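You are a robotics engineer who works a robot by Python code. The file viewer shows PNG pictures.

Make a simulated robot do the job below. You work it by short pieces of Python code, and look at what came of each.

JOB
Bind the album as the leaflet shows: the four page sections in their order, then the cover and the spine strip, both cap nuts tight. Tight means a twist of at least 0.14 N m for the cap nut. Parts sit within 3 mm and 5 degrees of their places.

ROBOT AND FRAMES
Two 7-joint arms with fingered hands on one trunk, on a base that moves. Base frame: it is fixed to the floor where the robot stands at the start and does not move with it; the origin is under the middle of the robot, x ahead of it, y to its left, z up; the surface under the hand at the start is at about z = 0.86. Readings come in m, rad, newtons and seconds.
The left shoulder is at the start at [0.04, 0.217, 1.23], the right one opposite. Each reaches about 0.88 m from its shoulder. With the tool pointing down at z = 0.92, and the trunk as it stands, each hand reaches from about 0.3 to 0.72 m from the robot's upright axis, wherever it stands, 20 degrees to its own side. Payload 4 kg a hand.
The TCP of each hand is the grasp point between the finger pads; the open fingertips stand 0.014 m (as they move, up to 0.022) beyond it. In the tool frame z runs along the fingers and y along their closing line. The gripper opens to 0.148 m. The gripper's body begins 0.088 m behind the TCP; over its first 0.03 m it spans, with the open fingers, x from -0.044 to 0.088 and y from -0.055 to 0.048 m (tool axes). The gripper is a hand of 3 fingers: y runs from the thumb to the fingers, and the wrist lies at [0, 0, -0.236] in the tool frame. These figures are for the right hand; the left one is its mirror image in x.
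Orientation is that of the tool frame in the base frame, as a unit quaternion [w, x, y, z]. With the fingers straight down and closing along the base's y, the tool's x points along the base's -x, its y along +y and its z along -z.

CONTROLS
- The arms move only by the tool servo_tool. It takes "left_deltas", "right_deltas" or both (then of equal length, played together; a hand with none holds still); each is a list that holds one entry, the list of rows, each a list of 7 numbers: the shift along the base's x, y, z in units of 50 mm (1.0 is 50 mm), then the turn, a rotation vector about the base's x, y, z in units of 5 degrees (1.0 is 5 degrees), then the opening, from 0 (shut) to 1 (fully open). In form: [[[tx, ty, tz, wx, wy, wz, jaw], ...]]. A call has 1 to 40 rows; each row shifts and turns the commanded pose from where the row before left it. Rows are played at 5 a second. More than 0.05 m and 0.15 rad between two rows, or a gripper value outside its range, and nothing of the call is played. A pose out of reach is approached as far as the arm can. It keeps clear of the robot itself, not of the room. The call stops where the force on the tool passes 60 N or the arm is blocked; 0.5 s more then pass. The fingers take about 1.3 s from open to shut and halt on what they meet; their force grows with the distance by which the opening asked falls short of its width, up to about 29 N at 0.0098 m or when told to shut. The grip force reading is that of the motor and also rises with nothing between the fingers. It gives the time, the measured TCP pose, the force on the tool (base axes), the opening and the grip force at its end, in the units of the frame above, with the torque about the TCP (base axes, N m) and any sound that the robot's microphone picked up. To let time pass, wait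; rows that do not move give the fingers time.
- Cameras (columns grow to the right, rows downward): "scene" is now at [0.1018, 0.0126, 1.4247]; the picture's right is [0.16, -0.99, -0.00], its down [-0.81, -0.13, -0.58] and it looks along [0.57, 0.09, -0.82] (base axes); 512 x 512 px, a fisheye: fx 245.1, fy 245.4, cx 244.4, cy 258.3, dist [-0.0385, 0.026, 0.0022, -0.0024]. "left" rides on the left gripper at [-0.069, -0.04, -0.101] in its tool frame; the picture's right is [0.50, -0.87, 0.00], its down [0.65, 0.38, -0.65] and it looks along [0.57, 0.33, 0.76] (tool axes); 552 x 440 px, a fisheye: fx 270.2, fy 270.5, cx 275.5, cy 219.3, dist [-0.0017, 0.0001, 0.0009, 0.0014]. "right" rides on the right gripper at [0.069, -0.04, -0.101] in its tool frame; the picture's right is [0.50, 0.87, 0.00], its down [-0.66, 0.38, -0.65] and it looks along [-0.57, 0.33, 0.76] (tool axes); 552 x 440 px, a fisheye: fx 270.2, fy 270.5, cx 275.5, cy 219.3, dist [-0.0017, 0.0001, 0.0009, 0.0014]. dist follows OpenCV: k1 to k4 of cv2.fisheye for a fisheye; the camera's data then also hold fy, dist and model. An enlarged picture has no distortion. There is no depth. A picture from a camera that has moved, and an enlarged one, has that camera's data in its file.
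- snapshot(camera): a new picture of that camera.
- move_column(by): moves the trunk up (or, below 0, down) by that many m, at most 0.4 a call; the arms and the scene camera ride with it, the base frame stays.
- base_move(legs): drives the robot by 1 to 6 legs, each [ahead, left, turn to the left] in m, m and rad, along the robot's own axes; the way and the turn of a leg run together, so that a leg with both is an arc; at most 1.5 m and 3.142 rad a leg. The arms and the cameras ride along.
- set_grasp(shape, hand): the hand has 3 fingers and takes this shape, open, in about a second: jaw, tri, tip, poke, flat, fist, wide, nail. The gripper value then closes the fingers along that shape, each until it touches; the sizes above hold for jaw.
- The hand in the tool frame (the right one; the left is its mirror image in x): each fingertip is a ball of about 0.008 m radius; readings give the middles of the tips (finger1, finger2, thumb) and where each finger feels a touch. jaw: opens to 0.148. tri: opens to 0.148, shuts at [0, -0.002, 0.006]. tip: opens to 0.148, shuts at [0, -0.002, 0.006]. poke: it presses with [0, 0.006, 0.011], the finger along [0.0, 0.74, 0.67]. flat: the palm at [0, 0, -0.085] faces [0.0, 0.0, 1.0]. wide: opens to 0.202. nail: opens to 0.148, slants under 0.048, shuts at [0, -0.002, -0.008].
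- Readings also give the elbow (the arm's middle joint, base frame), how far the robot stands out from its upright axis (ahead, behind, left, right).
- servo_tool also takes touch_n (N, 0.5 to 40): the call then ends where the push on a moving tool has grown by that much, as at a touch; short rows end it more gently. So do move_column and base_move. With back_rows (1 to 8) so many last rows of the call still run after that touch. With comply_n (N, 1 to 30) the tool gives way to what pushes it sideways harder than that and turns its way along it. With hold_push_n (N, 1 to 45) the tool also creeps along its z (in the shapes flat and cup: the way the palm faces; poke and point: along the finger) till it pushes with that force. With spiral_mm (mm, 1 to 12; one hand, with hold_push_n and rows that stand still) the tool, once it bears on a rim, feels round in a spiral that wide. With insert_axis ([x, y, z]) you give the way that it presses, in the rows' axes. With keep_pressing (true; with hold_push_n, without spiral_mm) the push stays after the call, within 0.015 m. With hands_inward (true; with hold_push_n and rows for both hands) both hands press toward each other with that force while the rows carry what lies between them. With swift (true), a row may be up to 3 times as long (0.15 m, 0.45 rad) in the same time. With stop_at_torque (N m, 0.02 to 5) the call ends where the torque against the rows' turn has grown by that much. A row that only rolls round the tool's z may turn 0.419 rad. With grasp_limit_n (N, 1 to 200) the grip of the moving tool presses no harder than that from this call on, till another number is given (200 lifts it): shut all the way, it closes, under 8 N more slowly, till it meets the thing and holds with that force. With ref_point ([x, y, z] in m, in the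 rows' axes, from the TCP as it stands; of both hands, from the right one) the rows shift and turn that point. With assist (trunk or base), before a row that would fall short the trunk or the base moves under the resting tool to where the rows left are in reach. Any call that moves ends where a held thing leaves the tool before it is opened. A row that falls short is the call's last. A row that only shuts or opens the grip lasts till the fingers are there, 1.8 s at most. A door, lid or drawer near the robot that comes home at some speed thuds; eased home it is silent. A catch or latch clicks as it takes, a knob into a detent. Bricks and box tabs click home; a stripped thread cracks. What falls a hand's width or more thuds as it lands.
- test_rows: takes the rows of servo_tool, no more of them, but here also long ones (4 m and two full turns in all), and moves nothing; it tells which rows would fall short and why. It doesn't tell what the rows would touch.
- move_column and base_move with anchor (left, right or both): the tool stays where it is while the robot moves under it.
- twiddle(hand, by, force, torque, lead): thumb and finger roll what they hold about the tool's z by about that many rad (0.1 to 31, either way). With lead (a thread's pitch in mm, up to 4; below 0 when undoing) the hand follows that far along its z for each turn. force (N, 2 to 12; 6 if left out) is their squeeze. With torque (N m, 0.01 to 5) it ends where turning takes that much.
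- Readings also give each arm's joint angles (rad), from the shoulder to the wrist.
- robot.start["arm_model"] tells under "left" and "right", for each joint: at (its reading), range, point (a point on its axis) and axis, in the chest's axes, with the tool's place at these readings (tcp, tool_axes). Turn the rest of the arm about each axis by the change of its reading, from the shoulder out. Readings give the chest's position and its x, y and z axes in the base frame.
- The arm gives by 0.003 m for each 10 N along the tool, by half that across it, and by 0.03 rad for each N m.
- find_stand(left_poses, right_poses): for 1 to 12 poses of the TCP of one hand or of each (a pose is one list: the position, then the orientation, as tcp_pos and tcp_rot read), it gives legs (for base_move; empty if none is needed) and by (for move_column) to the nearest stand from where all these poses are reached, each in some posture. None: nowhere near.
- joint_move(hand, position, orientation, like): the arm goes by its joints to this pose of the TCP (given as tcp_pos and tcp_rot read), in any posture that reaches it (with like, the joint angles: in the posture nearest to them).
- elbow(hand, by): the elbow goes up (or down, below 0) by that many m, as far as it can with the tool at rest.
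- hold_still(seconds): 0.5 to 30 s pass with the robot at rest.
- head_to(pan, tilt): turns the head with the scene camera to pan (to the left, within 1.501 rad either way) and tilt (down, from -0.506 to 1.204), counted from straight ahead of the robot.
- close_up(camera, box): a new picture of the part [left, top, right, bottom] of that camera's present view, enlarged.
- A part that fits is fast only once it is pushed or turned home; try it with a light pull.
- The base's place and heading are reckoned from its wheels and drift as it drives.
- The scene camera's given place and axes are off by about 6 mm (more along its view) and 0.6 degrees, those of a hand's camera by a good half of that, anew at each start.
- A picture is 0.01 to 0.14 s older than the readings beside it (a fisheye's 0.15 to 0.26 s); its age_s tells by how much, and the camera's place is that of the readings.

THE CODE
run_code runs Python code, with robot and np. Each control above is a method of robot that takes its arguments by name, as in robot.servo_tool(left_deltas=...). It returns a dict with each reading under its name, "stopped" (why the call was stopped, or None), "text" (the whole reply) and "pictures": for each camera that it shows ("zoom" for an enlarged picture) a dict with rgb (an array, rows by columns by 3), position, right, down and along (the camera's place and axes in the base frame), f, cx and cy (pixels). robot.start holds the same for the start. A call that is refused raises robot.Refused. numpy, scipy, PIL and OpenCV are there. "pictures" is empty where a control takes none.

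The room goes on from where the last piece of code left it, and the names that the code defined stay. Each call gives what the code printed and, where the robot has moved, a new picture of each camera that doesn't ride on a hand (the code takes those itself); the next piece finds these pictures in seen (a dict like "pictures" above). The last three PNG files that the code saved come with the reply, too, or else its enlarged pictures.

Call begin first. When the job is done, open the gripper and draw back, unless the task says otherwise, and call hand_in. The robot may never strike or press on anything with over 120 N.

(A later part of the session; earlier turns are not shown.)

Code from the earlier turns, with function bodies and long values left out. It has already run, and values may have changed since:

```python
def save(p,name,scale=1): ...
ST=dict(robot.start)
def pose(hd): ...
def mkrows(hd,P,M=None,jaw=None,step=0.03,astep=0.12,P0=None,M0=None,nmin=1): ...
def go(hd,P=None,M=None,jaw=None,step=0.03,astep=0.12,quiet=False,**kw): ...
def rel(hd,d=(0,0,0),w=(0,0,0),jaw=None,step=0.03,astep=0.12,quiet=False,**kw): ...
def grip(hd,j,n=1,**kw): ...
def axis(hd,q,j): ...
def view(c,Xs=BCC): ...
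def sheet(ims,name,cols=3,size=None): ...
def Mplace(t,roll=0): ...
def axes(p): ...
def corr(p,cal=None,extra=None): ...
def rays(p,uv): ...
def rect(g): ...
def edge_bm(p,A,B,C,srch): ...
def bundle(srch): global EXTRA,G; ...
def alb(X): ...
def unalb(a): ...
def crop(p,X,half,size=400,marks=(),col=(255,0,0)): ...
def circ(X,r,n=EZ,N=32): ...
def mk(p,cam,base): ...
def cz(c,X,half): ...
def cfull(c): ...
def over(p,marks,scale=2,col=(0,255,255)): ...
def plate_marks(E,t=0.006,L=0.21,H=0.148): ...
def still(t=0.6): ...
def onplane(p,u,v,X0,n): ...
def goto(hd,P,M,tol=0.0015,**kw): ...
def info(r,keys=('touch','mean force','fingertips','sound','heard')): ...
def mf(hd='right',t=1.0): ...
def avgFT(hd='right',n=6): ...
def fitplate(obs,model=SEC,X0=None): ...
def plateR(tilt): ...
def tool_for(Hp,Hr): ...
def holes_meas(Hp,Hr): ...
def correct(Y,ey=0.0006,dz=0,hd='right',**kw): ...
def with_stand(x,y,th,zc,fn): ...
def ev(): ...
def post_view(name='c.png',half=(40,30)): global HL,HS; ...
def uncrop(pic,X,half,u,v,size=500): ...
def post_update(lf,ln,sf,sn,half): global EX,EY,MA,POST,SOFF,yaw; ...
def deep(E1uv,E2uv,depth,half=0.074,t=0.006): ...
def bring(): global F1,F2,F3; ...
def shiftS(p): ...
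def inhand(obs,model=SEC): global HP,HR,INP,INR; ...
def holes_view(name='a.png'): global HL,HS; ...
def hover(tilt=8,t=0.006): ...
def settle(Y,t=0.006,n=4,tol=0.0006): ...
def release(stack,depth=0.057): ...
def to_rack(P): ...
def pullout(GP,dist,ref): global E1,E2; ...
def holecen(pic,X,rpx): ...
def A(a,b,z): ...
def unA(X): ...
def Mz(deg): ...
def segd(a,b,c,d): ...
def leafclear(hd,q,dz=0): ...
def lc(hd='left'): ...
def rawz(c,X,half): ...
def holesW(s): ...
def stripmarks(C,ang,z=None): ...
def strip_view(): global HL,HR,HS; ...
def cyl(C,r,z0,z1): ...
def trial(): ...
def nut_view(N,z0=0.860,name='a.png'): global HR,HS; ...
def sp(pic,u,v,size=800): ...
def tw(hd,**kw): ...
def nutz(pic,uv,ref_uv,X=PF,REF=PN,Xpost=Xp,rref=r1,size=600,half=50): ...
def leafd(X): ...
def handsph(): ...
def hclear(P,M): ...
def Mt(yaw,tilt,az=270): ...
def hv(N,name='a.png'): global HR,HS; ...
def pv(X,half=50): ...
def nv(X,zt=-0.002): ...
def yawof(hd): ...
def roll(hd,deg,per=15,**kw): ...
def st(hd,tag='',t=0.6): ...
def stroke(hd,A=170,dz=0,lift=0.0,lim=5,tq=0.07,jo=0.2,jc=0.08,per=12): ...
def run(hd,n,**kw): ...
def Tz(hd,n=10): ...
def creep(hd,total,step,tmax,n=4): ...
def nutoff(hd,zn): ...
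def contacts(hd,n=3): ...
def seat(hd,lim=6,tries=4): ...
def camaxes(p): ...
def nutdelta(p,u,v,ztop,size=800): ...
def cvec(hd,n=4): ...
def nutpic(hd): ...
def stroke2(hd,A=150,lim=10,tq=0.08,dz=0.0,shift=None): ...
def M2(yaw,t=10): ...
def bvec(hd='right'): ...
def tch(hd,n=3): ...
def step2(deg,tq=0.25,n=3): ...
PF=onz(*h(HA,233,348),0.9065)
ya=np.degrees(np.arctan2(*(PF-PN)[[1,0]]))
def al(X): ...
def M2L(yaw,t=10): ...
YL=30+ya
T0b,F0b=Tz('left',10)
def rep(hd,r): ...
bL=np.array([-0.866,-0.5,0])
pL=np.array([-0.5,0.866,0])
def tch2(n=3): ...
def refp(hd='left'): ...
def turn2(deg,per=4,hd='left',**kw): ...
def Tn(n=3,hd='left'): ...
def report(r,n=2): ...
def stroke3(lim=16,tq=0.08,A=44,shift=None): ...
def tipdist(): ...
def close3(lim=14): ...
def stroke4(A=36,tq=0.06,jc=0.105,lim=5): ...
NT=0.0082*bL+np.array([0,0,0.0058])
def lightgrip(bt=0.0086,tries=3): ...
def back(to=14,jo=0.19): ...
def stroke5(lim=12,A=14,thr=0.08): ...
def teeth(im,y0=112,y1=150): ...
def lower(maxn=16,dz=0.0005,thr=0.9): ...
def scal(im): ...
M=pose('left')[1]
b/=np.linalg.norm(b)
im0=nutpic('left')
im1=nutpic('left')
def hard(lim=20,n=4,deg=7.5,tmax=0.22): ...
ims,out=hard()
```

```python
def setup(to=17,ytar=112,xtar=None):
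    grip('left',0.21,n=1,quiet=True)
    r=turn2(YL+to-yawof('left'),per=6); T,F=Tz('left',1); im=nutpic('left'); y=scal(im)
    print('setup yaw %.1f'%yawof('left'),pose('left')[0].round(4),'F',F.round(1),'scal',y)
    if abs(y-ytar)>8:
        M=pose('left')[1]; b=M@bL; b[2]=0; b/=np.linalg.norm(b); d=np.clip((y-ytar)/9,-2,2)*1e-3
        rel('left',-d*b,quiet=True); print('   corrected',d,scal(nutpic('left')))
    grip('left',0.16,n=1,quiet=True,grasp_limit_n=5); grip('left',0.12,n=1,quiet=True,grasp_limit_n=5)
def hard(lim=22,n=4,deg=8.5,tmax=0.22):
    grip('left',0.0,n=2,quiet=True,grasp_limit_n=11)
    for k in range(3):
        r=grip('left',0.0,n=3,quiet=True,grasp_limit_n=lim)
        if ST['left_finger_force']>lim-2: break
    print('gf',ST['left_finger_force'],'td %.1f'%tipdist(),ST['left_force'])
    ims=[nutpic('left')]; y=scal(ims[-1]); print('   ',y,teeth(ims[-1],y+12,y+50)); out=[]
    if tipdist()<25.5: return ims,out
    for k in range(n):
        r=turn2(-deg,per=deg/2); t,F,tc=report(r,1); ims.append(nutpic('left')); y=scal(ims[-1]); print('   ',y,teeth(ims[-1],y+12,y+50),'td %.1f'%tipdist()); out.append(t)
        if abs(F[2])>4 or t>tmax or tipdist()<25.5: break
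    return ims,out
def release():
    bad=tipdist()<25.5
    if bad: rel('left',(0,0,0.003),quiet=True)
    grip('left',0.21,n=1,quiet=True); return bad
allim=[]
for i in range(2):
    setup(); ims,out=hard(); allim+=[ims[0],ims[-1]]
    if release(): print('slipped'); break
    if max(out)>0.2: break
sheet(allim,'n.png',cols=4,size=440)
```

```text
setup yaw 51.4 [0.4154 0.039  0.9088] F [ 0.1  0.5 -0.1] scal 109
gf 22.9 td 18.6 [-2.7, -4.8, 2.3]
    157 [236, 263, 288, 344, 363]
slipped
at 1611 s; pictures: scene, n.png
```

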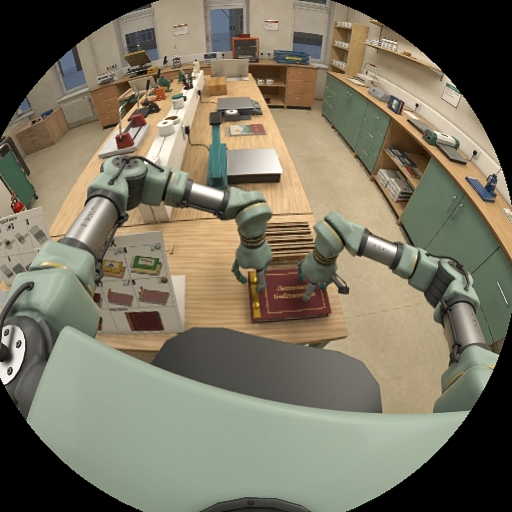

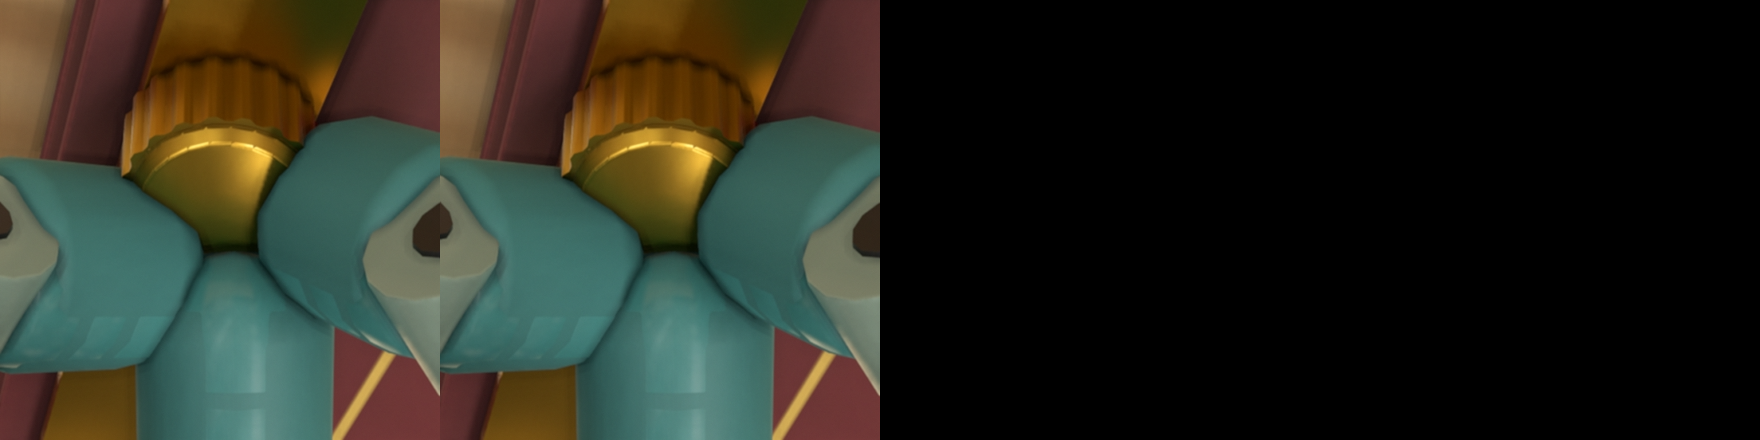

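```python
st('left'); st('right')
P,M=pose('left'); rel('left',(0,0,0.015),quiet=True); still()
P,M=pose('left'); nutxy=(P+M@NT)[:2]; print(nutxy,PF)
im=nutpic('left')
go('left',np.array([nutxy[0],nutxy[1],0.926]),Mz(YL+20),jaw=0.21,step=0.005,astep=0.05); lc()
sheet([im,nutpic('left'),robot.snapshot(camera='left')['pictures']['left']],'n.png',cols=3)
```

```text
 p [0.4138 0.0381 0.9143] yaw 51.3 F [-0.29, 0.18, -0.16] Tz -0.01 w 0.0328 gf 0.1 touch None j7 0.419 
 p [ 0.4039 -0.124   0.9075] yaw 4.5 F [0.09, -0.25, 11.73] Tz -0.08 w 0.0499 gf 0.0 touch [(32.6, 15.1), (32.6, 15.5), (35.9, 14.0)] j7 2.014 
[0.4232 0.0414] [0.428  0.043  0.9029]
left t=1614.5 p [0.4216 0.041  0.9274] F [-1.0, 0.5, -0.4] w 0.0328 gf 0.0  
  clear upper/fore/hand [0.166, 0.131, 0.211] elbow [0.4103, 0.2926, 1.2907] [1.497, 0.394, -2.023, 1.787, -2.124, 1.321, 0.672]
at 1615 s; pictures: scene, n.png
```

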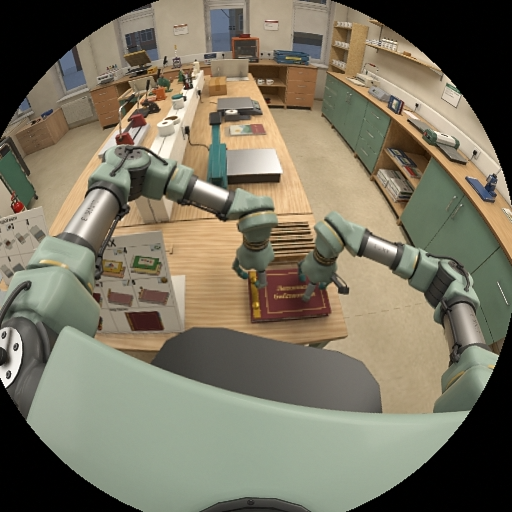

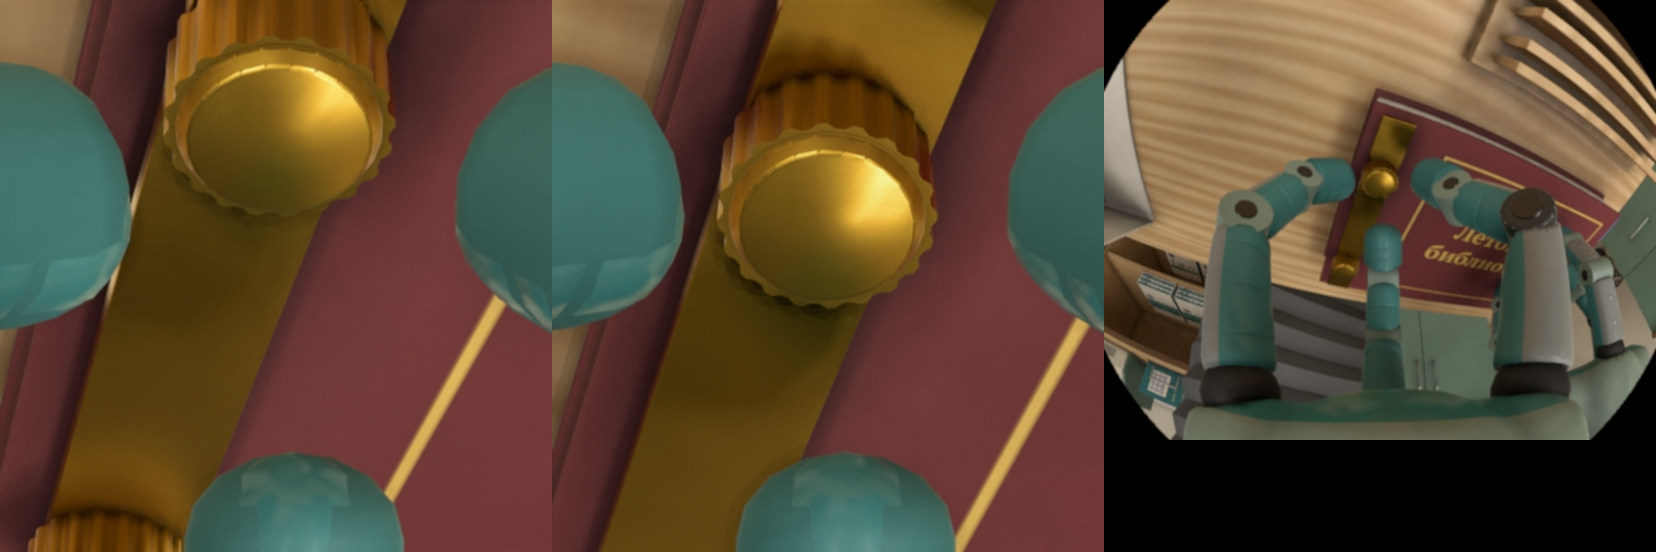

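```python
M=pose('left')[1]
rel('left',M@(0.0018*pL)*np.array([1,1,0])+np.array([0.002,0,-0.0135]),step=0.004,touch_n=3); st('left')
for k in range(3):
    grip('left',0.15,n=1,quiet=True,grasp_limit_n=4); grip('left',0.08,n=2,quiet=True,grasp_limit_n=4); d,m=cvec('left',4)
    im=nutpic('left')
    if d is None or np.linalg.norm(d)<0.0006: break
    grip('left',0.2,n=1,quiet=True); rel('left',d*1.2,quiet=True)
save(im,'n.png')
```

```text
left t=1615.9 p [0.4229 0.0422 0.913 ] F [-0.8, -0.4, -0.4] w 0.0328 gf 0.0  
 p [0.4229 0.042  0.9132] yaw 54.4 F [0.18, 0.28, 0.19] Tz -0.01 w 0.0328 gf 0.0 touch None j7 0.667 
  centre tool [1.1 0.4] R 9.8 z [9.1 9.3 9.2] base [-1.  -0.7  0. ] F [-1.66, 0.21, 3.01] gf 4.0 p [0.4233 0.0431 0.9139]
  centre tool [0.3 0.2] R 9.4 z [ 9.7 10.1  9.1] base [-0.4 -0.1  0. ] F [0.14, -0.02, 2.83] gf 3.5 p [0.4212 0.0424 0.9151]
at 1629 s; pictures: scene, n.png
```

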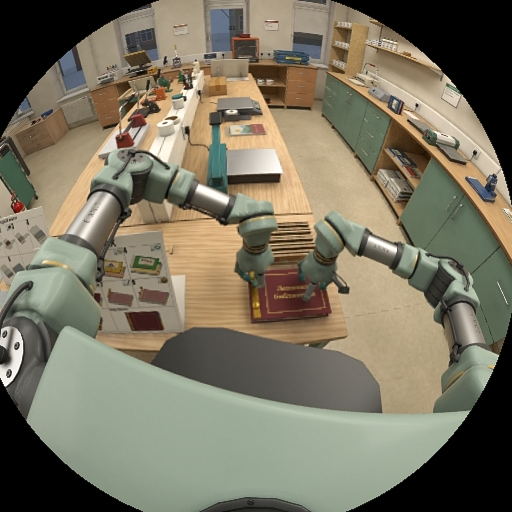

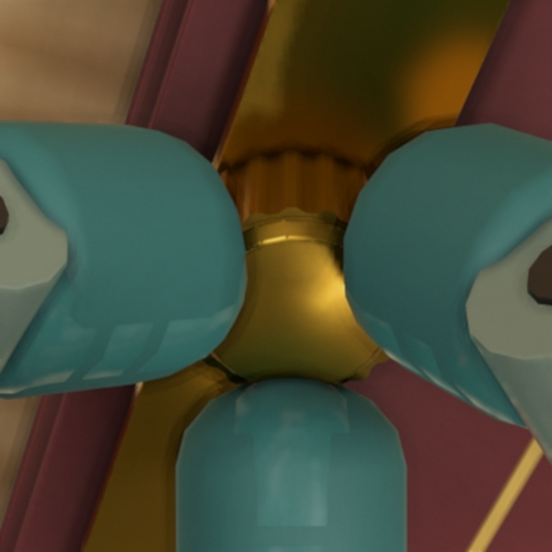

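```python
def show(tag=''):
    tc=ST.get('left_touch'); t=np.array(ST['left_fingertips'])
    print(tag,'yaw %.1f'%yawof('left'),pose('left')[0].round(4),'F',ST['left_force'],'Tz',ST['left_wrist_torque'][2],'gf',ST['left_finger_force'],'tipR',(np.hypot(t[:,0],t[:,1])*1e3).round(1),'tipz',(t[:,2]*1e3).round(1),'touch',None if tc is None else [None if c is None else (round(float(np.hypot(c[0],c[1]))*1e3,1),round(c[2]*1e3,1)) for c in tc])
ims=[]
for push,lim,j in [(8,8,0.06),(16,14,0.04),(26,20,0.03)]:
    r=grip('left',j,n=5,quiet=True,grasp_limit_n=lim,hold_push_n=push,keep_pressing=True); show('push %d'%push); ims.append(nutpic('left'))
T,F=Tz('left',3); print(T,F); show()
print(ST['right_force'])
sheet(ims,'n.png',cols=3)
```

```text
push 8 yaw 54.4 [0.4215 0.0418 0.9145] F [-0.1, 1.5, 9.6] Tz -0.03 gf 5.4 tipR [12.7 12.5 13.3] tipz [3.1 3.8 5.6] touch [(8.7, 9.6), (9.3, 10.4), (8.5, 9.1)]
push 16 yaw 54.4 [0.4214 0.0413 0.9145] F [-0.8, 1.0, 17.8] Tz 0.02 gf 5.2 tipR [12.7 12.5 12. ] tipz [3.1 3.8 5.6] touch [(10.3, 9.7), (9.3, 9.0), (9.1, 9.1)]
push 26 yaw 54.4 [0.4216 0.0409 0.9141] F [-1.3, 2.2, 25.1] Tz 0.02 gf 5.2 tipR [12.7 13.1 12. ] tipz [3.1 2.8 5.6] touch [(10.4, 10.0), (9.8, 9.0), (8.3, 9.0)]
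[0.08   0.0667 0.0133] [-1.8867  2.5967 25.3   ]
 yaw 54.4 [0.4216 0.0408 0.9141] F [-1.3, 3.5, 25.0] Tz 0.02 gf 5.2 tipR [12.7 13.1 12. ] tipz [3.1 2.8 5.6] touch [(10.3, 10.3), (10.0, 9.1), (8.0, 9.6)]
[0.7, -0.3, 13.5]
at 1635 s; pictures: scene, n.png
```

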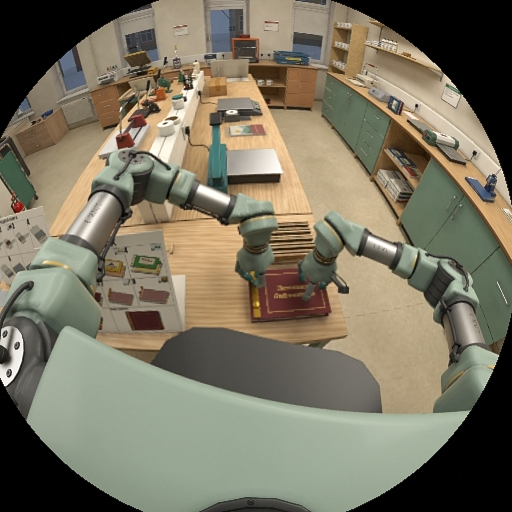

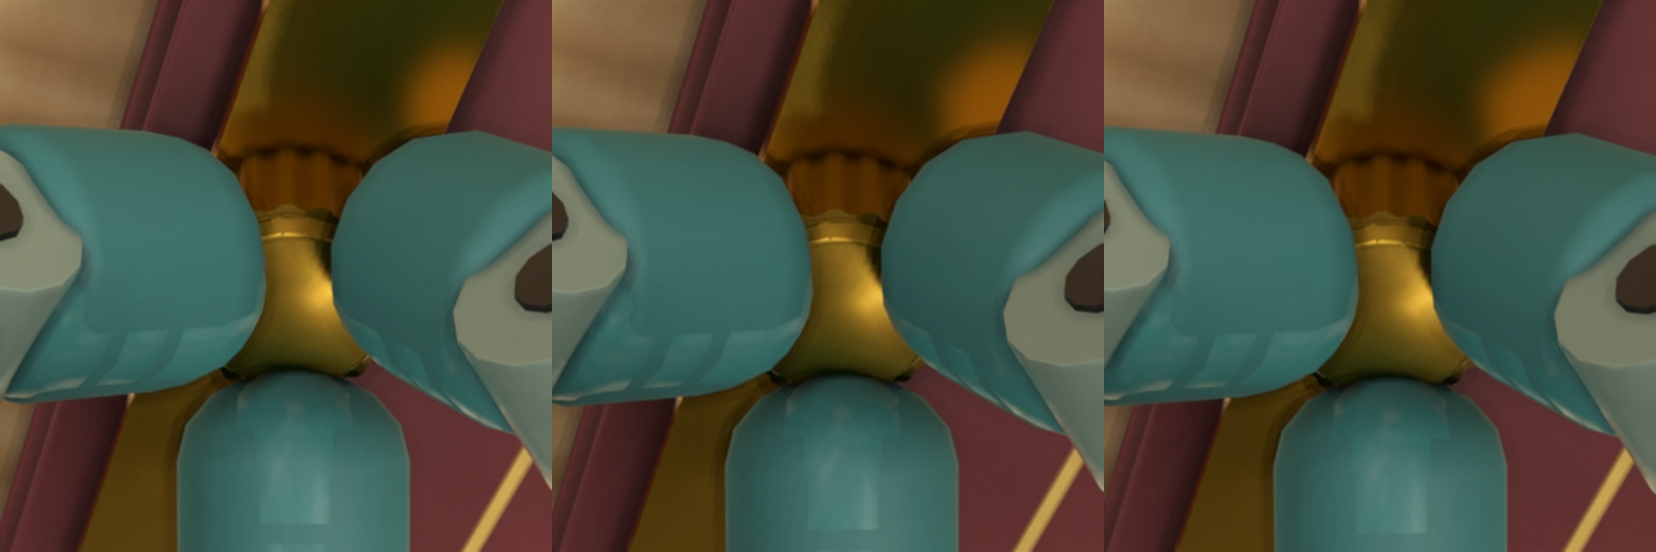

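```python
def tz(n=2):
    T,F=Tz('left',n); return T[2]-T0b[2],F
def knurl(im):
    g=im.astype(float).mean(2); from scipy.ndimage import gaussian_filter1d as gf
    p=gf(g[:,275:315].mean(1),1.5); d=p-gf(p,12); y=110+int(np.argmin(d[110:200]))
    q=g[y+10:y+42].mean(0); e=gf(q,2.5)-gf(q,12)
    return y,[x for x in range(255,345) if e[x]<e[x-1] and e[x]<=e[x+1] and e[x]<-0.8]
ims=[nutpic('left')]; print(knurl(ims[0]))
for k in range(5):
    r=roll('left',-6,per=3,hold_push_n=26,keep_pressing=True); t,F=tz(2); show('T %.3f'%t); ims.append(nutpic('left')); print('    ',knurl(ims[-1]),r['stopped'] or '')
    if t>0.2 or np.hypot(F[0],F[1])>7: break
sheet(ims,'n.png',cols=3)
```

```text
(155, [257, 292, 333])
T 0.046 yaw 48.8 [0.4227 0.0403 0.9139] F [-2.4, 3.9, 23.2] Tz 0.03 gf 5.0 tipR [13.  12.5 12. ] tipz [4.1 2.8 5.6] touch [(10.2, 9.8), (9.6, 9.4), (8.8, 8.8)]
     (156, [281, 318]) 
T 0.061 yaw 42.8 [0.4228 0.0403 0.9138] F [-2.2, 1.4, 25.6] Tz 0.05 gf 5.3 tipR [12.9 11.7 12. ] tipz [2.3 2.9 5.6] touch [(11.0, 10.1), (8.6, 8.8), (8.6, 8.9)]
     (157, [271, 306]) 
T 0.076 yaw 36.5 [0.4228 0.0402 0.9138] F [-1.6, 1.9, 25.0] Tz 0.06 gf 5.1 tipR [12.8 12.3 12. ] tipz [3.4 3.4 5.6] touch [(10.6, 10.5), (9.3, 8.7), (8.0, 8.2)]
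     (157, [259, 295, 339, 343]) 
T 0.061 yaw 30.7 [0.4228 0.0401 0.9137] F [-0.8, 1.4, 24.5] Tz 0.05 gf 5.1 tipR [12.7 12.5 12. ] tipz [4.  3.1 5.6] touch [(10.5, 9.7), (10.0, 9.5), (8.5, 8.5)]
     (157, [284, 322]) 
T 0.096 yaw 24.6 [0.4227 0.0398 0.9135] F [-2.3, 1.8, 26.7] Tz 0.07 gf 9.9 tipR [13.2 12.6 12.1] tipz [3.  3.5 4.6] touch [(9.8, 9.5), (9.2, 8.7), (7.8, 7.9)]
     (158, [271, 306, 344])
at 1645 s; pictures: scene, n.png
```

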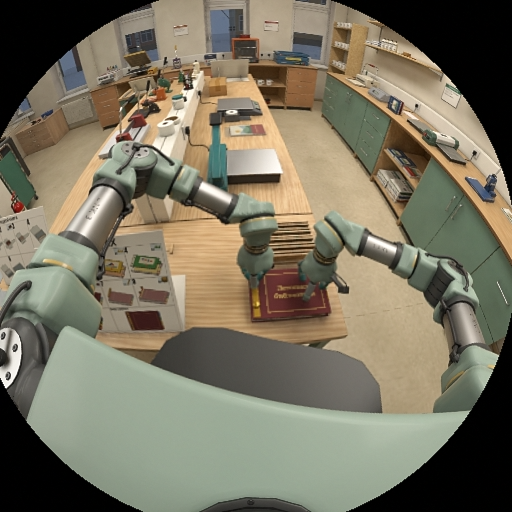

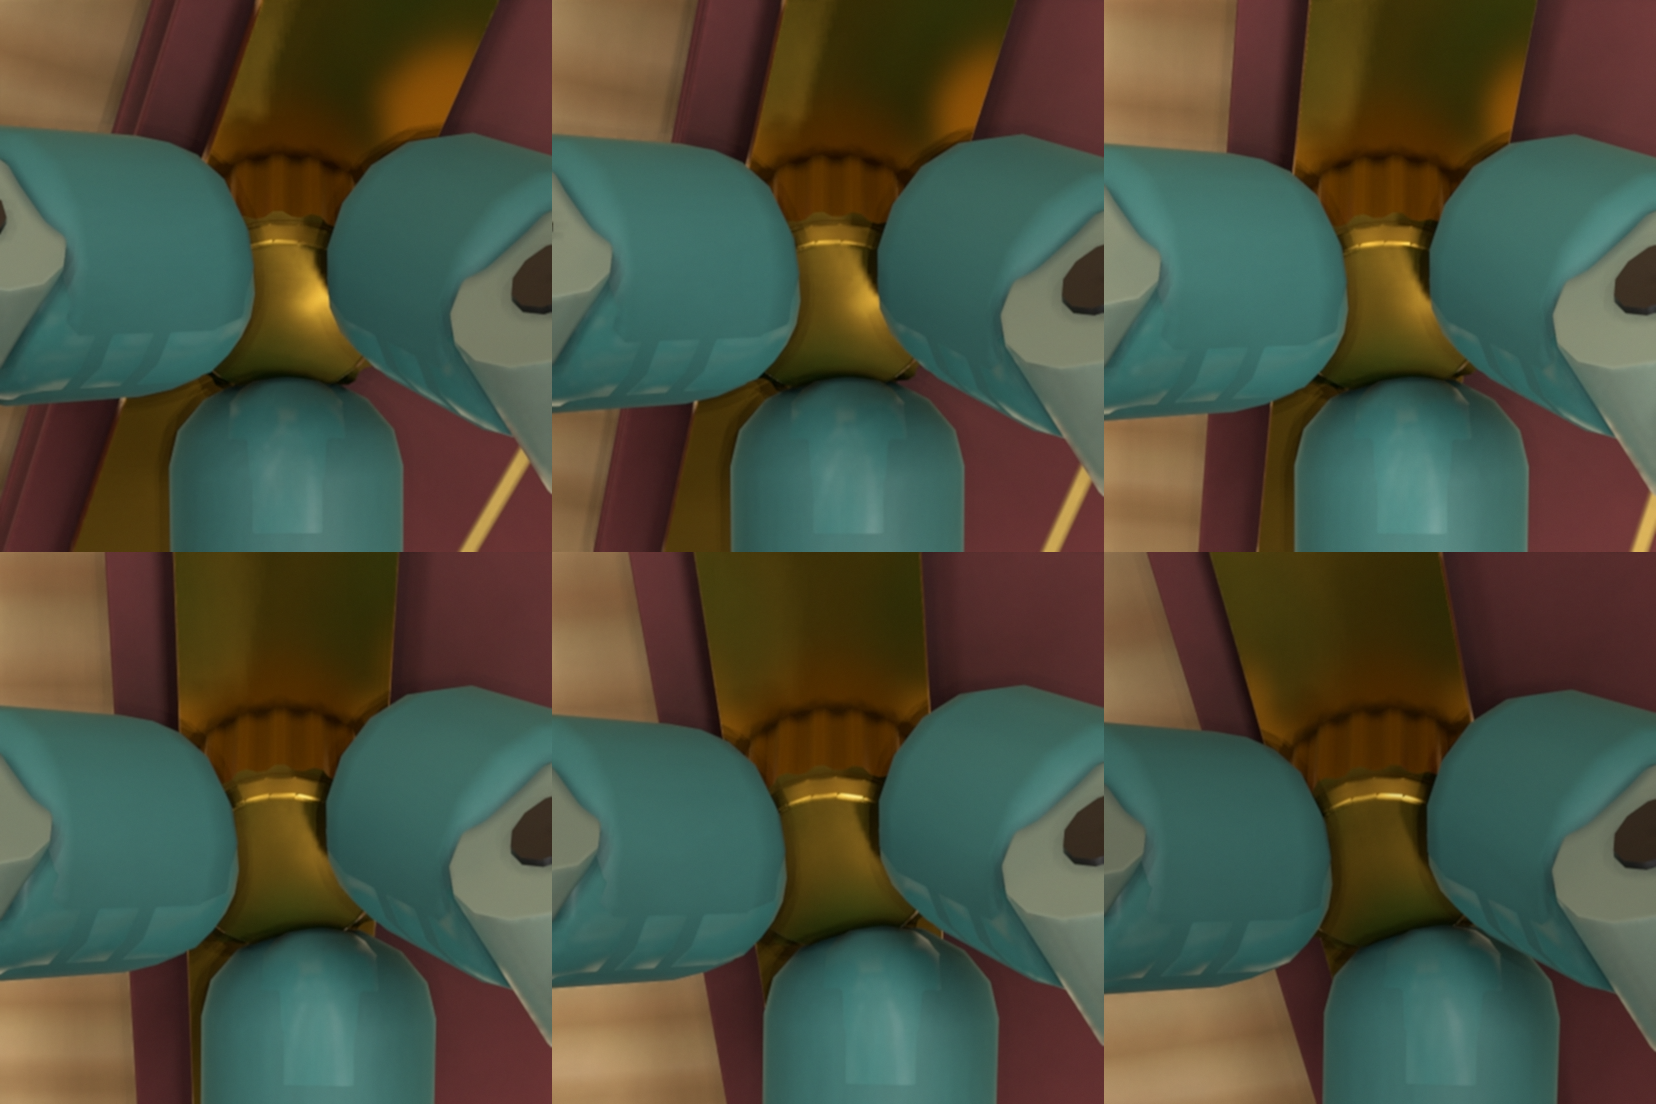

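```python
ims=[]
for k in range(6):
    r=roll('left',-6,per=3,hold_push_n=28,keep_pressing=True); t,F=tz(2); show('T %.3f'%t); ims.append(nutpic('left')); print('    ',knurl(ims[-1]),r['stopped'] or '')
    if t>0.2 or np.hypot(F[0],F[1])>7 or pose('left')[0][2]<0.9115: break
sheet(ims,'n.png',cols=3)
```

```text
T 0.056 yaw 18.5 [0.4231 0.0405 0.914 ] F [-1.0, 1.6, 29.1] Tz 0.07 gf 20.2 tipR [13.8 12.4  9.1] tipz [3.9 3.  1.1] touch [(11.2, 11.4), (10.0, 11.3), (8.4, 9.4)]
     (158, [259, 293, 332]) 
T 0.086 yaw 13.0 [0.4233 0.0404 0.914 ] F [0.1, 1.3, 28.7] Tz 0.07 gf 19.7 tipR [14.2 13.6  7.7] tipz [3.7 2.7 1.7] touch [(10.3, 11.8), (9.6, 11.7), (8.1, 9.5)]
     (162, [282, 324, 339]) 
T 0.091 yaw 6.8 [0.4235 0.0402 0.9138] F [-0.1, 2.4, 28.5] Tz 0.09 gf 19.7 tipR [14.3 13.1  7.7] tipz [2.9 2.8 1.7] touch [(10.3, 11.9), (8.4, 11.4), (8.6, 8.9)]
     (165, [269, 302, 328, 338]) 
T 0.041 yaw 0.6 [0.4241 0.0397 0.9116] F [-0.8, 1.8, 28.2] Tz 0.05 gf 20.3 tipR [14.1 14.   7.7] tipz [3.2 3.8 1.7] touch [(10.0, 12.6), (10.3, 10.9), (6.5, 8.9)]
     (171, [256, 288, 327]) 
T 0.086 yaw -5.4 [0.4243 0.0393 0.9114] F [0.0, 0.2, 28.7] Tz 0.07 gf 19.7 tipR [15.  13.9  7.3] tipz [3.  3.2 1.8] touch [(10.4, 12.2), (10.2, 10.8), (7.1, 8.8)]
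     (179, [276, 310])
at 1655 s; pictures: scene, n.png
```

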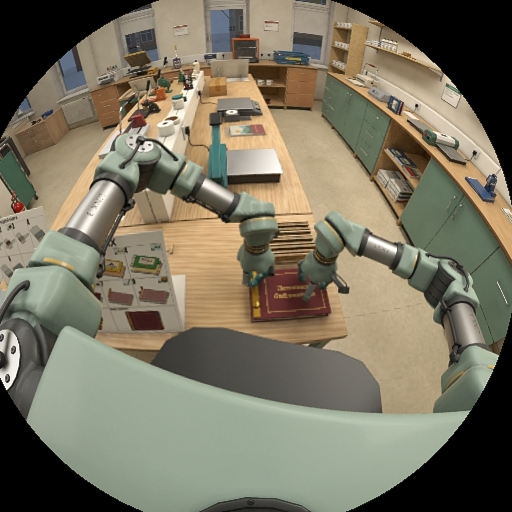

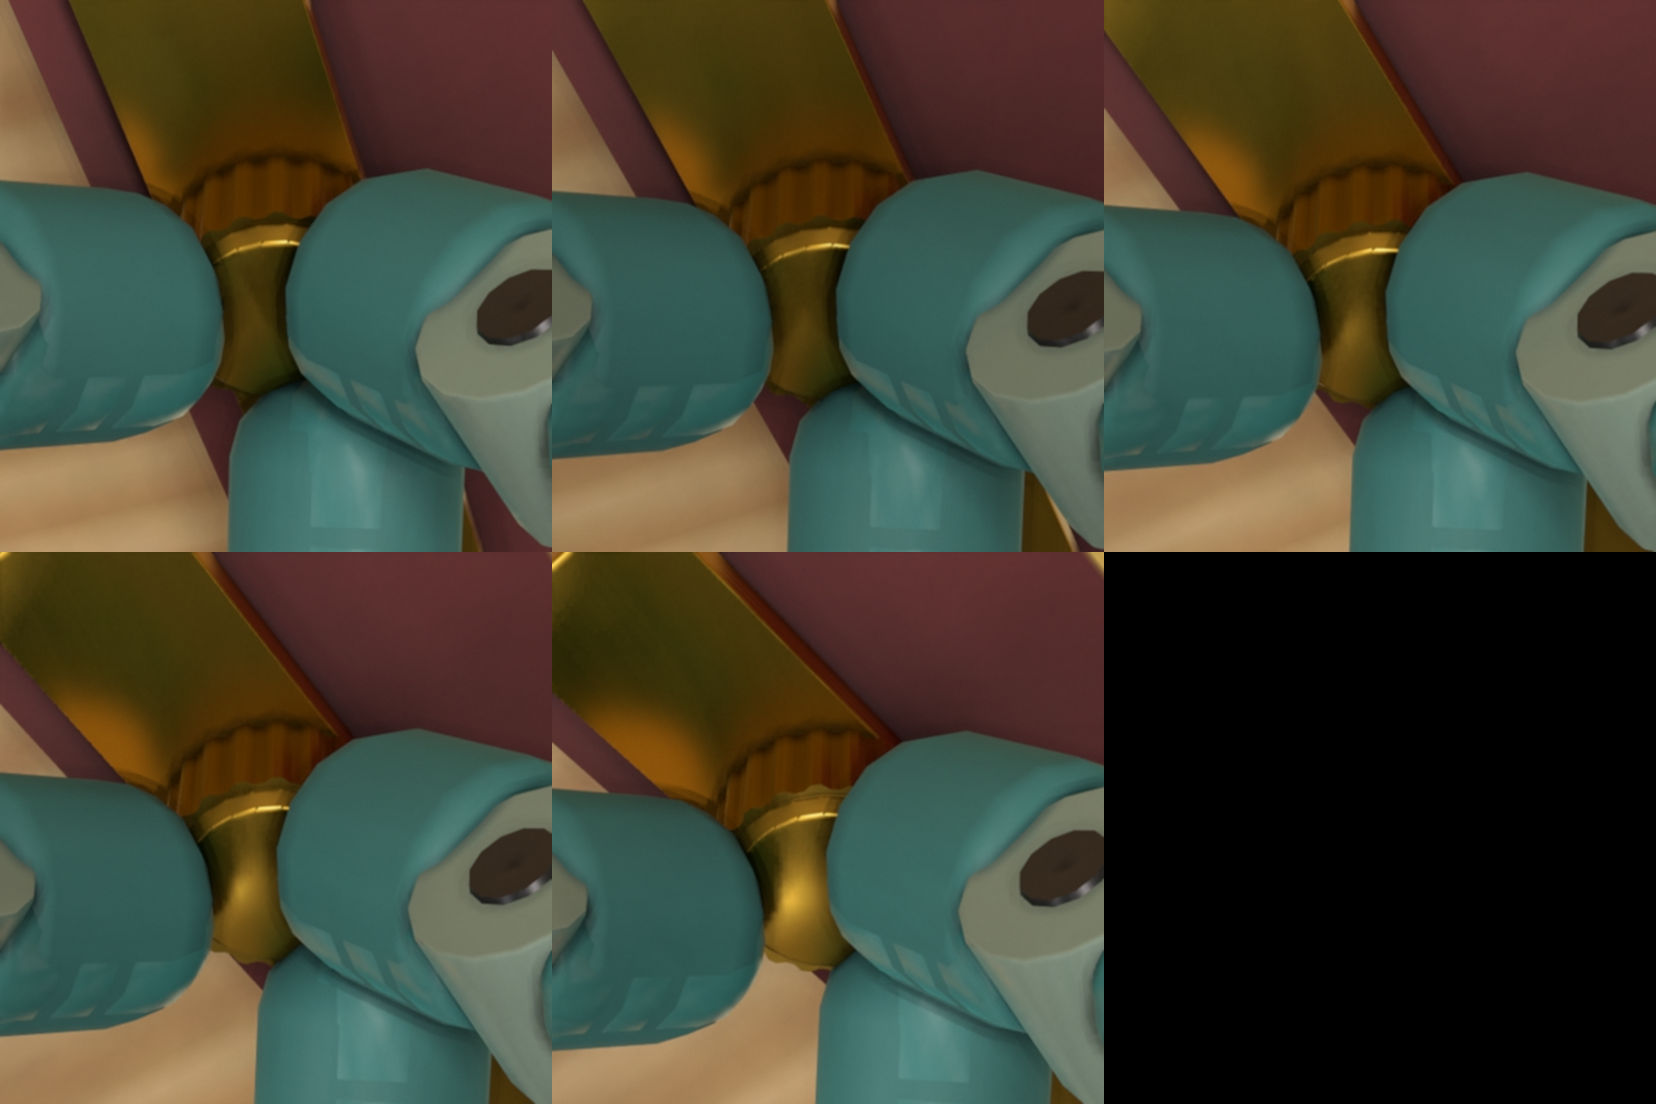

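```python
def tips(): 
    t=np.array(ST['left_fingertips'])*1e3; print('  tips',t.round(1).tolist(),'ang',np.degrees(np.arctan2(t[:,1],t[:,0])).round(0))
still(); tips(); print([k for k in ST.keys()])
r=roll('left',6,per=3,hold_push_n=20,keep_pressing=True); t,F=tz(2); print(t,F); tips()
r=roll('left',6,per=3,hold_push_n=20,keep_pressing=True); t,F=tz(2); print(t,F); tips()
rel('left',(0,0,0.016),step=0.004,quiet=True); still(); tips(); show()
grip('left',0.21,n=1,quiet=True); still(); tips(); show(); st('right')
save(nutpic('left'),'n.png')
```

```text
tips [[-5.2, 14.1, 3.0], [13.9, -1.1, 3.2], [-0.2, -7.3, 1.8]] ang [110.  -5. -92.]
['stopped', 'text', 'time_s', 'left_tcp_pos', 'left_tcp_rot', 'left_force', 'left_wrist_torque', 'left_width', 'left_finger_force', 'left_shape', 'left_fingertips', 'left_joint angles', 'left_elbow', 'right_tcp_pos', 'right_tcp_rot', 'right_force', 'right_wrist_torque', 'right_width', 'right_finger_force', 'right_shape', 'right_fingertips', 'right_joint angles', 'right_elbow', 'trunk travel left (down, up)', 'robot x, y, heading', 'stands out', 'chest position', 'chest axes', 'head pan, tilt', 'pictures', 'arm_model', 'left_mean force', 'right_mean force', "right joints allow a turn about the tool's z of", "left joints allow a turn about the tool's z of", 'right hand out of reach, approached as far as the arm can', 'right_touch', 'stopped in row 8 (right hand)', 'stopped in row 12 (right hand)', 'stopped in row 15 (left hand)', 'left_touch', 'stopped in row 4 (left hand)', 'stopped in row 6 (left hand)', 'stopped in row 3 (left hand)', 'stopped in row 10 (right hand)', 'stopped in row 7 (right hand)', 'stopped in row 5 (right hand)', 'fingers rolled', 'strokes', 'stopped in row 11 (right hand)', 'stopped in row 2 (right hand)', 'stopped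 in row 15 (right hand)', 'right_still pressing with', 'stopped in row 16 (left hand)', 'stopped in row 5 (left hand)', 'left_still pressing with']
-0.074 [-0.235 -0.7   20.085]
  tips [[-5.8, 14.3, 3.4], [12.6, -1.5, 2.9], [0.0, -8.7, 1.6]] ang [112.  -7. -90.]
-0.094 [-0.915  0.765 21.925]
  tips [[-5.7, 12.9, 3.3], [12.6, -1.5, 2.9], [0.0, -8.7, 1.6]] ang [114.  -7. -90.]
  tips [[-7.2, 12.2, 4.7], [11.7, -2.2, 3.5], [-0.2, -10.8, 3.0]] ang [121. -11. -91.]
 yaw 6.5 [0.4221 0.0417 0.9153] F [-2.0, -0.3, -10.7] Tz 0.0 gf 20.1 tipR [14.2 11.9 10.8] tipz [4.7 3.5 3. ] touch [(10.1, 12.8), (7.3, 10.8), (10.5, 11.6)]
  tips [[-21.6, 12.7, 5.9], [21.0, 11.9, 5.3], [-0.2, -24.6, 5.7]] ang [150.  30. -90.]
 yaw 6.5 [0.422  0.0418 0.9158] F [-0.3, 0.9, 0.4] Tz 0.0 gf 0.1 tipR [25.1 24.1 24.6] tipz [5.9 5.3 5.7] touch [(10.1, 12.8), (7.3, 10.8), (10.5, 11.6)]
 p [ 0.4028 -0.1239  0.9059] yaw 4.7 F [0.03, -1.02, 10.84] Tz 0.04 w 0.0523 gf 0.0 touch [(33.2, 15.4), (32.5, 15.1), (35.9, 13.2)] j7 2.012
at 1665 s; pictures: scene, n.png
```

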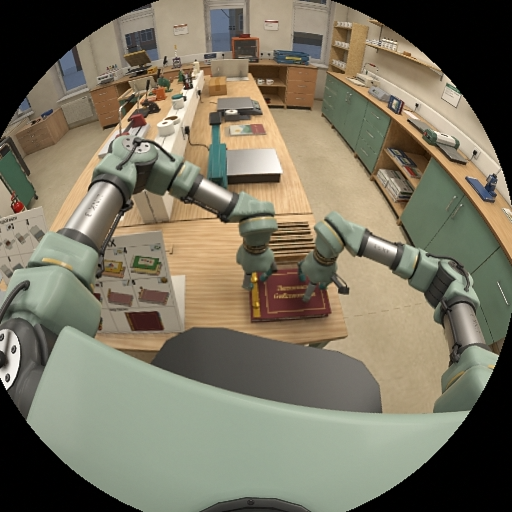

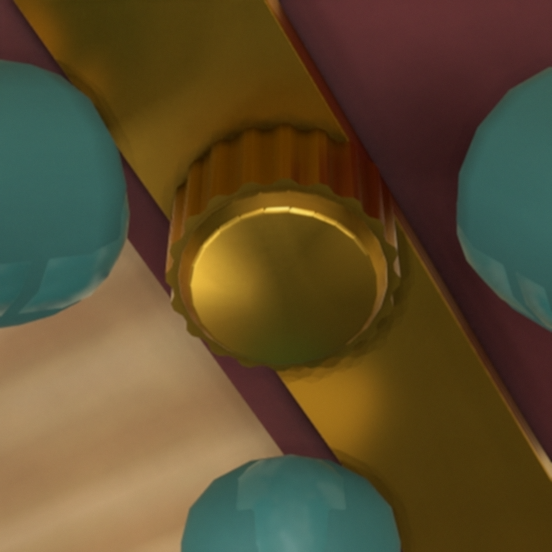

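```python
rel('left',(0,0,0.02),quiet=True); still()
b3=np.array([0.866,-0.5,0]); p3=np.array([0.5,0.866,0]); Y3=ya-30
def M3L(yaw,t=10): return Mt(yaw,t,az=210+yaw)
print((M3L(Y3)@b3).round(2),(M3L(Y3)@p3).round(2),M3L(Y3)[:,2].round(2))
NUT=np.array([0.4222,0.0420,0.9035])
NT3=0.0075*b3+np.array([0,0,0.0058])
for dy in (16,0,-16):
    M=M3L(Y3+dy); P=NUT-M@NT3
    r=robot.test_rows(left_deltas=[mkrows('left',P+np.array([0,0,0.02]),M,step=0.03,astep=0.12)]); print(dy,P.round(4),r['text'][:400])
    cam=P+M@np.array([-0.069,-0.04,-0.101]); print('   cam',cam.round(3))
print(pose('right'),ST['right_fingertips'])
```

```text
[-0.98 -0.08 -0.17] [-0.08  1.   -0.  ] [ 0.17  0.01 -0.98]
16 [0.4282 0.0442 0.9105] every row is in reach
left fingertips at the last pose, as now bent (base frame): [[0.451, 0.052, 0.928], [0.411, 0.059, 0.922], [0.425, 0.02, 0.922]]
   cam [ 0.473 -0.013  1.017]
0 [0.4286 0.0425 0.9105] every row is in reach
left fingertips at the last pose, as now bent (base frame): [[0.453, 0.043, 0.928], [0.416, 0.061, 0.922], [0.419, 0.02, 0.922]]
   cam [ 0.455 -0.025  1.017]
-16 [0.4284 0.0407 0.9105] every row is in reach
left fingertips at the last pose, as now bent (base frame): [[0.453, 0.035, 0.928], [0.422, 0.063, 0.922], [0.414, 0.022, 0.922]]
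   cam [ 0.436 -0.031  1.017]
(array([ 0.402 , -0.1233,  0.9065]), array([[-0.9968, -0.08  ,  0.0017],
       [-0.0799,  0.9968,  0.0081],
       [-0.0023,  0.0079, -1.    ]])) [[0.0295, 0.0162, 0.0064], [-0.0288, 0.0158, 0.006], [0.0007, -0.0329, 0.0054]]
at 1666 s; pictures: scene
```

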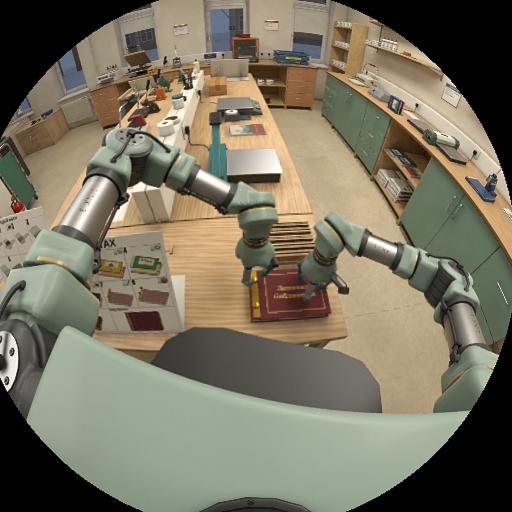

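```python
M=M3L(Y3+14); P=NUT-M@NT3
go('left',P+np.array([0,0,0.02]),M,jaw=0.21,step=0.01,astep=0.06); lc()
go('left',P+np.array([0,0,0.005]),M,step=0.004,touch_n=3); st('left')
def npic(): return robot.close_up(camera='left',box=[222,150,332,260])['pictures']['zoom']['rgb']
sheet([npic(),robot.snapshot(camera='left')['pictures']['left'],robot.snapshot(camera='right')['pictures']['right']],'n.png',cols=3)
```

```text
left t=1667.7 p [0.4278 0.0421 0.9295] F [0.0, -0.7, 0.7] w 0.0327 gf 0.1  
  clear upper/fore/hand [0.21, 0.17, 0.215] elbow [0.4163, 0.2502, 1.3322] [1.637, 0.272, -2.241, 1.876, -2.232, 1.218, -0.164]
left t=1669.0 p [0.4301 0.0462 0.9152] F [0.5, 0.2, 0.5] w 0.0327 gf 0.0  
 p [0.4301 0.0462 0.9152] yaw -11.1 F [-0.16, 0.12, -0.01] Tz -0.02 w 0.0327 gf 0.1 touch None j7 -0.157
at 1670 s; pictures: scene, n.png
```

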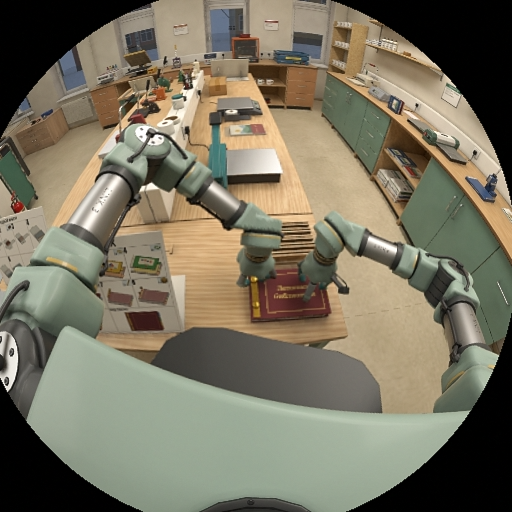

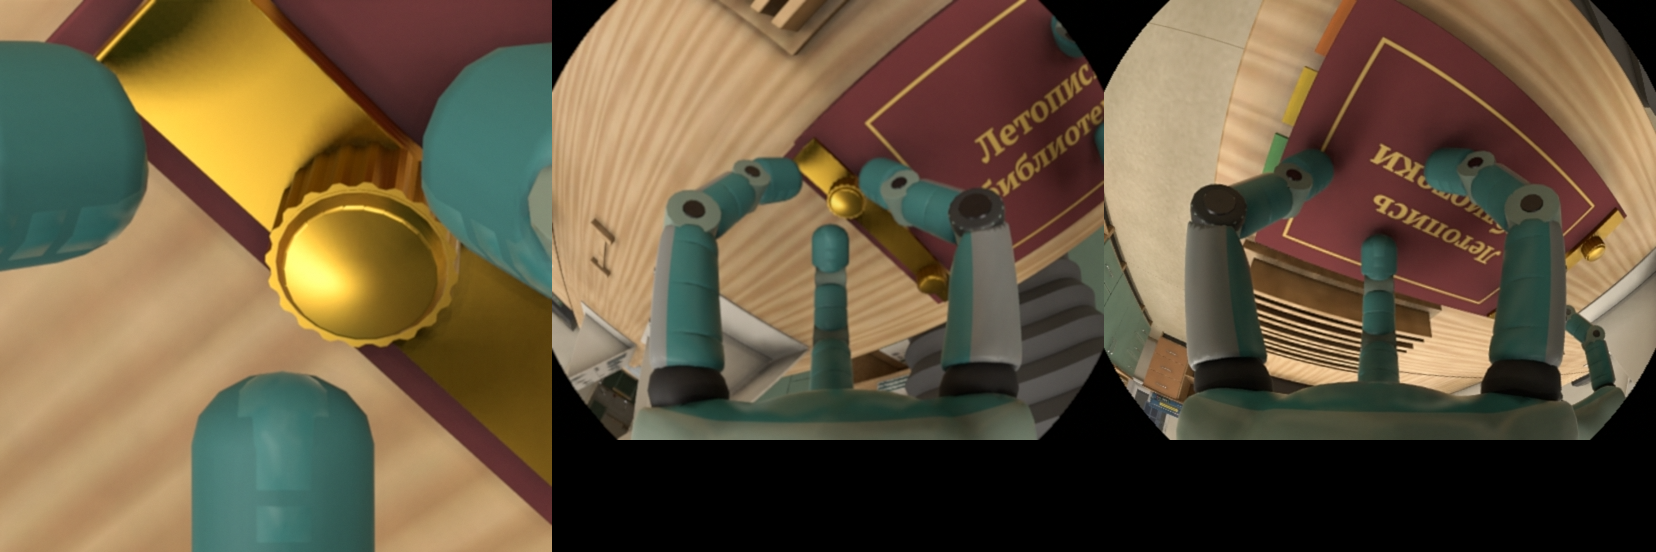

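```python
NT=NT3.copy()
def tipdist():
    t=np.array(ST['left_fingertips']); return np.linalg.norm(t[1]-t[2])*1e3
def tch3(n=3):
    m=tch('left',n); c=(m[1]+m[2])/2; print('   mid along b %.1f, along pinch %.1f  td %.1f'%(c@b3*1e3,c@p3*1e3,tipdist())); return c
rel('left',(-0.001,-0.0015,-0.002),quiet=True); lower(); rel('left',(0,0,0.0002),quiet=True)
def light(): grip('left',0.16,n=1,quiet=True,grasp_limit_n=5); grip('left',0.12,n=1,quiet=True,grasp_limit_n=5)
light(); c=tch3(3); print(pose('left')[0])
save(npic(),'n.png')
```

```text
touch after 11 [0.4288 0.0424 0.9102] [ 0.  -0.5  2.7] [None, None, [0.0049, -0.0255, 0.0148]]
   contacts tool [[-5.0, 1.9, 5.2], [10.2, 4.1, 3.7], [1.8, -12.0, 5.5]] z [0.9046 0.904  0.9021] F [-1.9 -1.2  0.1] gf 5.3 tips [[-11.0, 6.1, 2.9], [14.5, 8.4, 3.8], [-0.4, -18.2, 5.0]]
   mid along b 7.2, along pinch -0.4  td 30.5
[0.4277 0.0428 0.9088]
at 1687 s; pictures: scene, n.png
```

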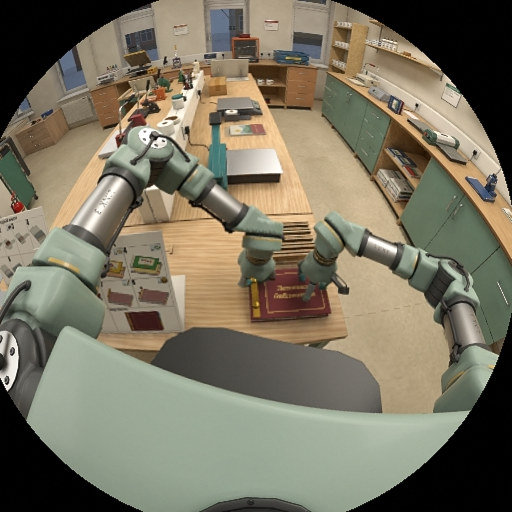

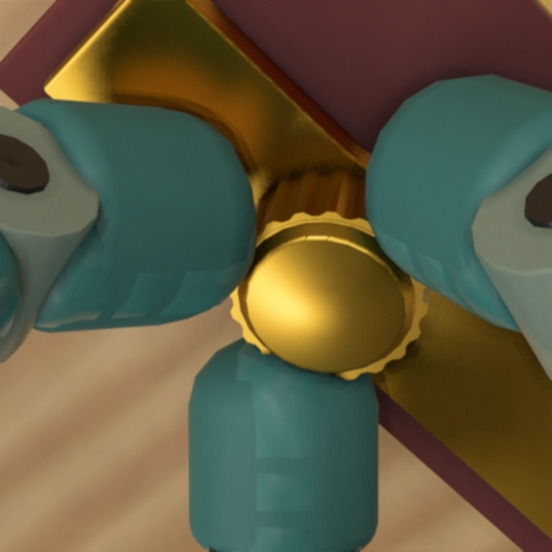

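```python
def bdir():
    b=pose('left')[1]@b3; b[2]=0; return b/np.linalg.norm(b)
def circ(m):
    A=np.c_[2*m[:,:2],np.ones(3)]; s=np.linalg.solve(A,(m[:,:2]**2).sum(1)); return s[:2]
grip('left',0.21,n=1,quiet=True); rel('left',-0.002*bdir(),quiet=True); st('left'); im0=npic()
light(); c=tch3(3); print(pose('left')[0])
sheet([im0,npic()],'n.png',cols=2)
```

```text
p [0.4299 0.0442 0.9099] yaw -11.1 F [-0.32, 0.53, 0.59] Tz 0.0 w 0.0288 gf 0.0 touch [None, None, (23.7, 14.6)] j7 -0.161 
   contacts tool [[nan, nan, nan], [9.7, 4.0, 4.4], [2.0, -12.9, 5.0]] z [   nan 0.9042 0.9032] F [-1.2 -1.4  0.2] gf 5.0 tips [[-9.9, 6.3, 2.8], [14.6, 9.1, 5.1], [-0.1, -19.1, 5.1]]
   mid along b 7.3, along pinch -1.0  td 31.8
[0.4295 0.0437 0.9096]
at 1692 s; pictures: scene, n.png
```

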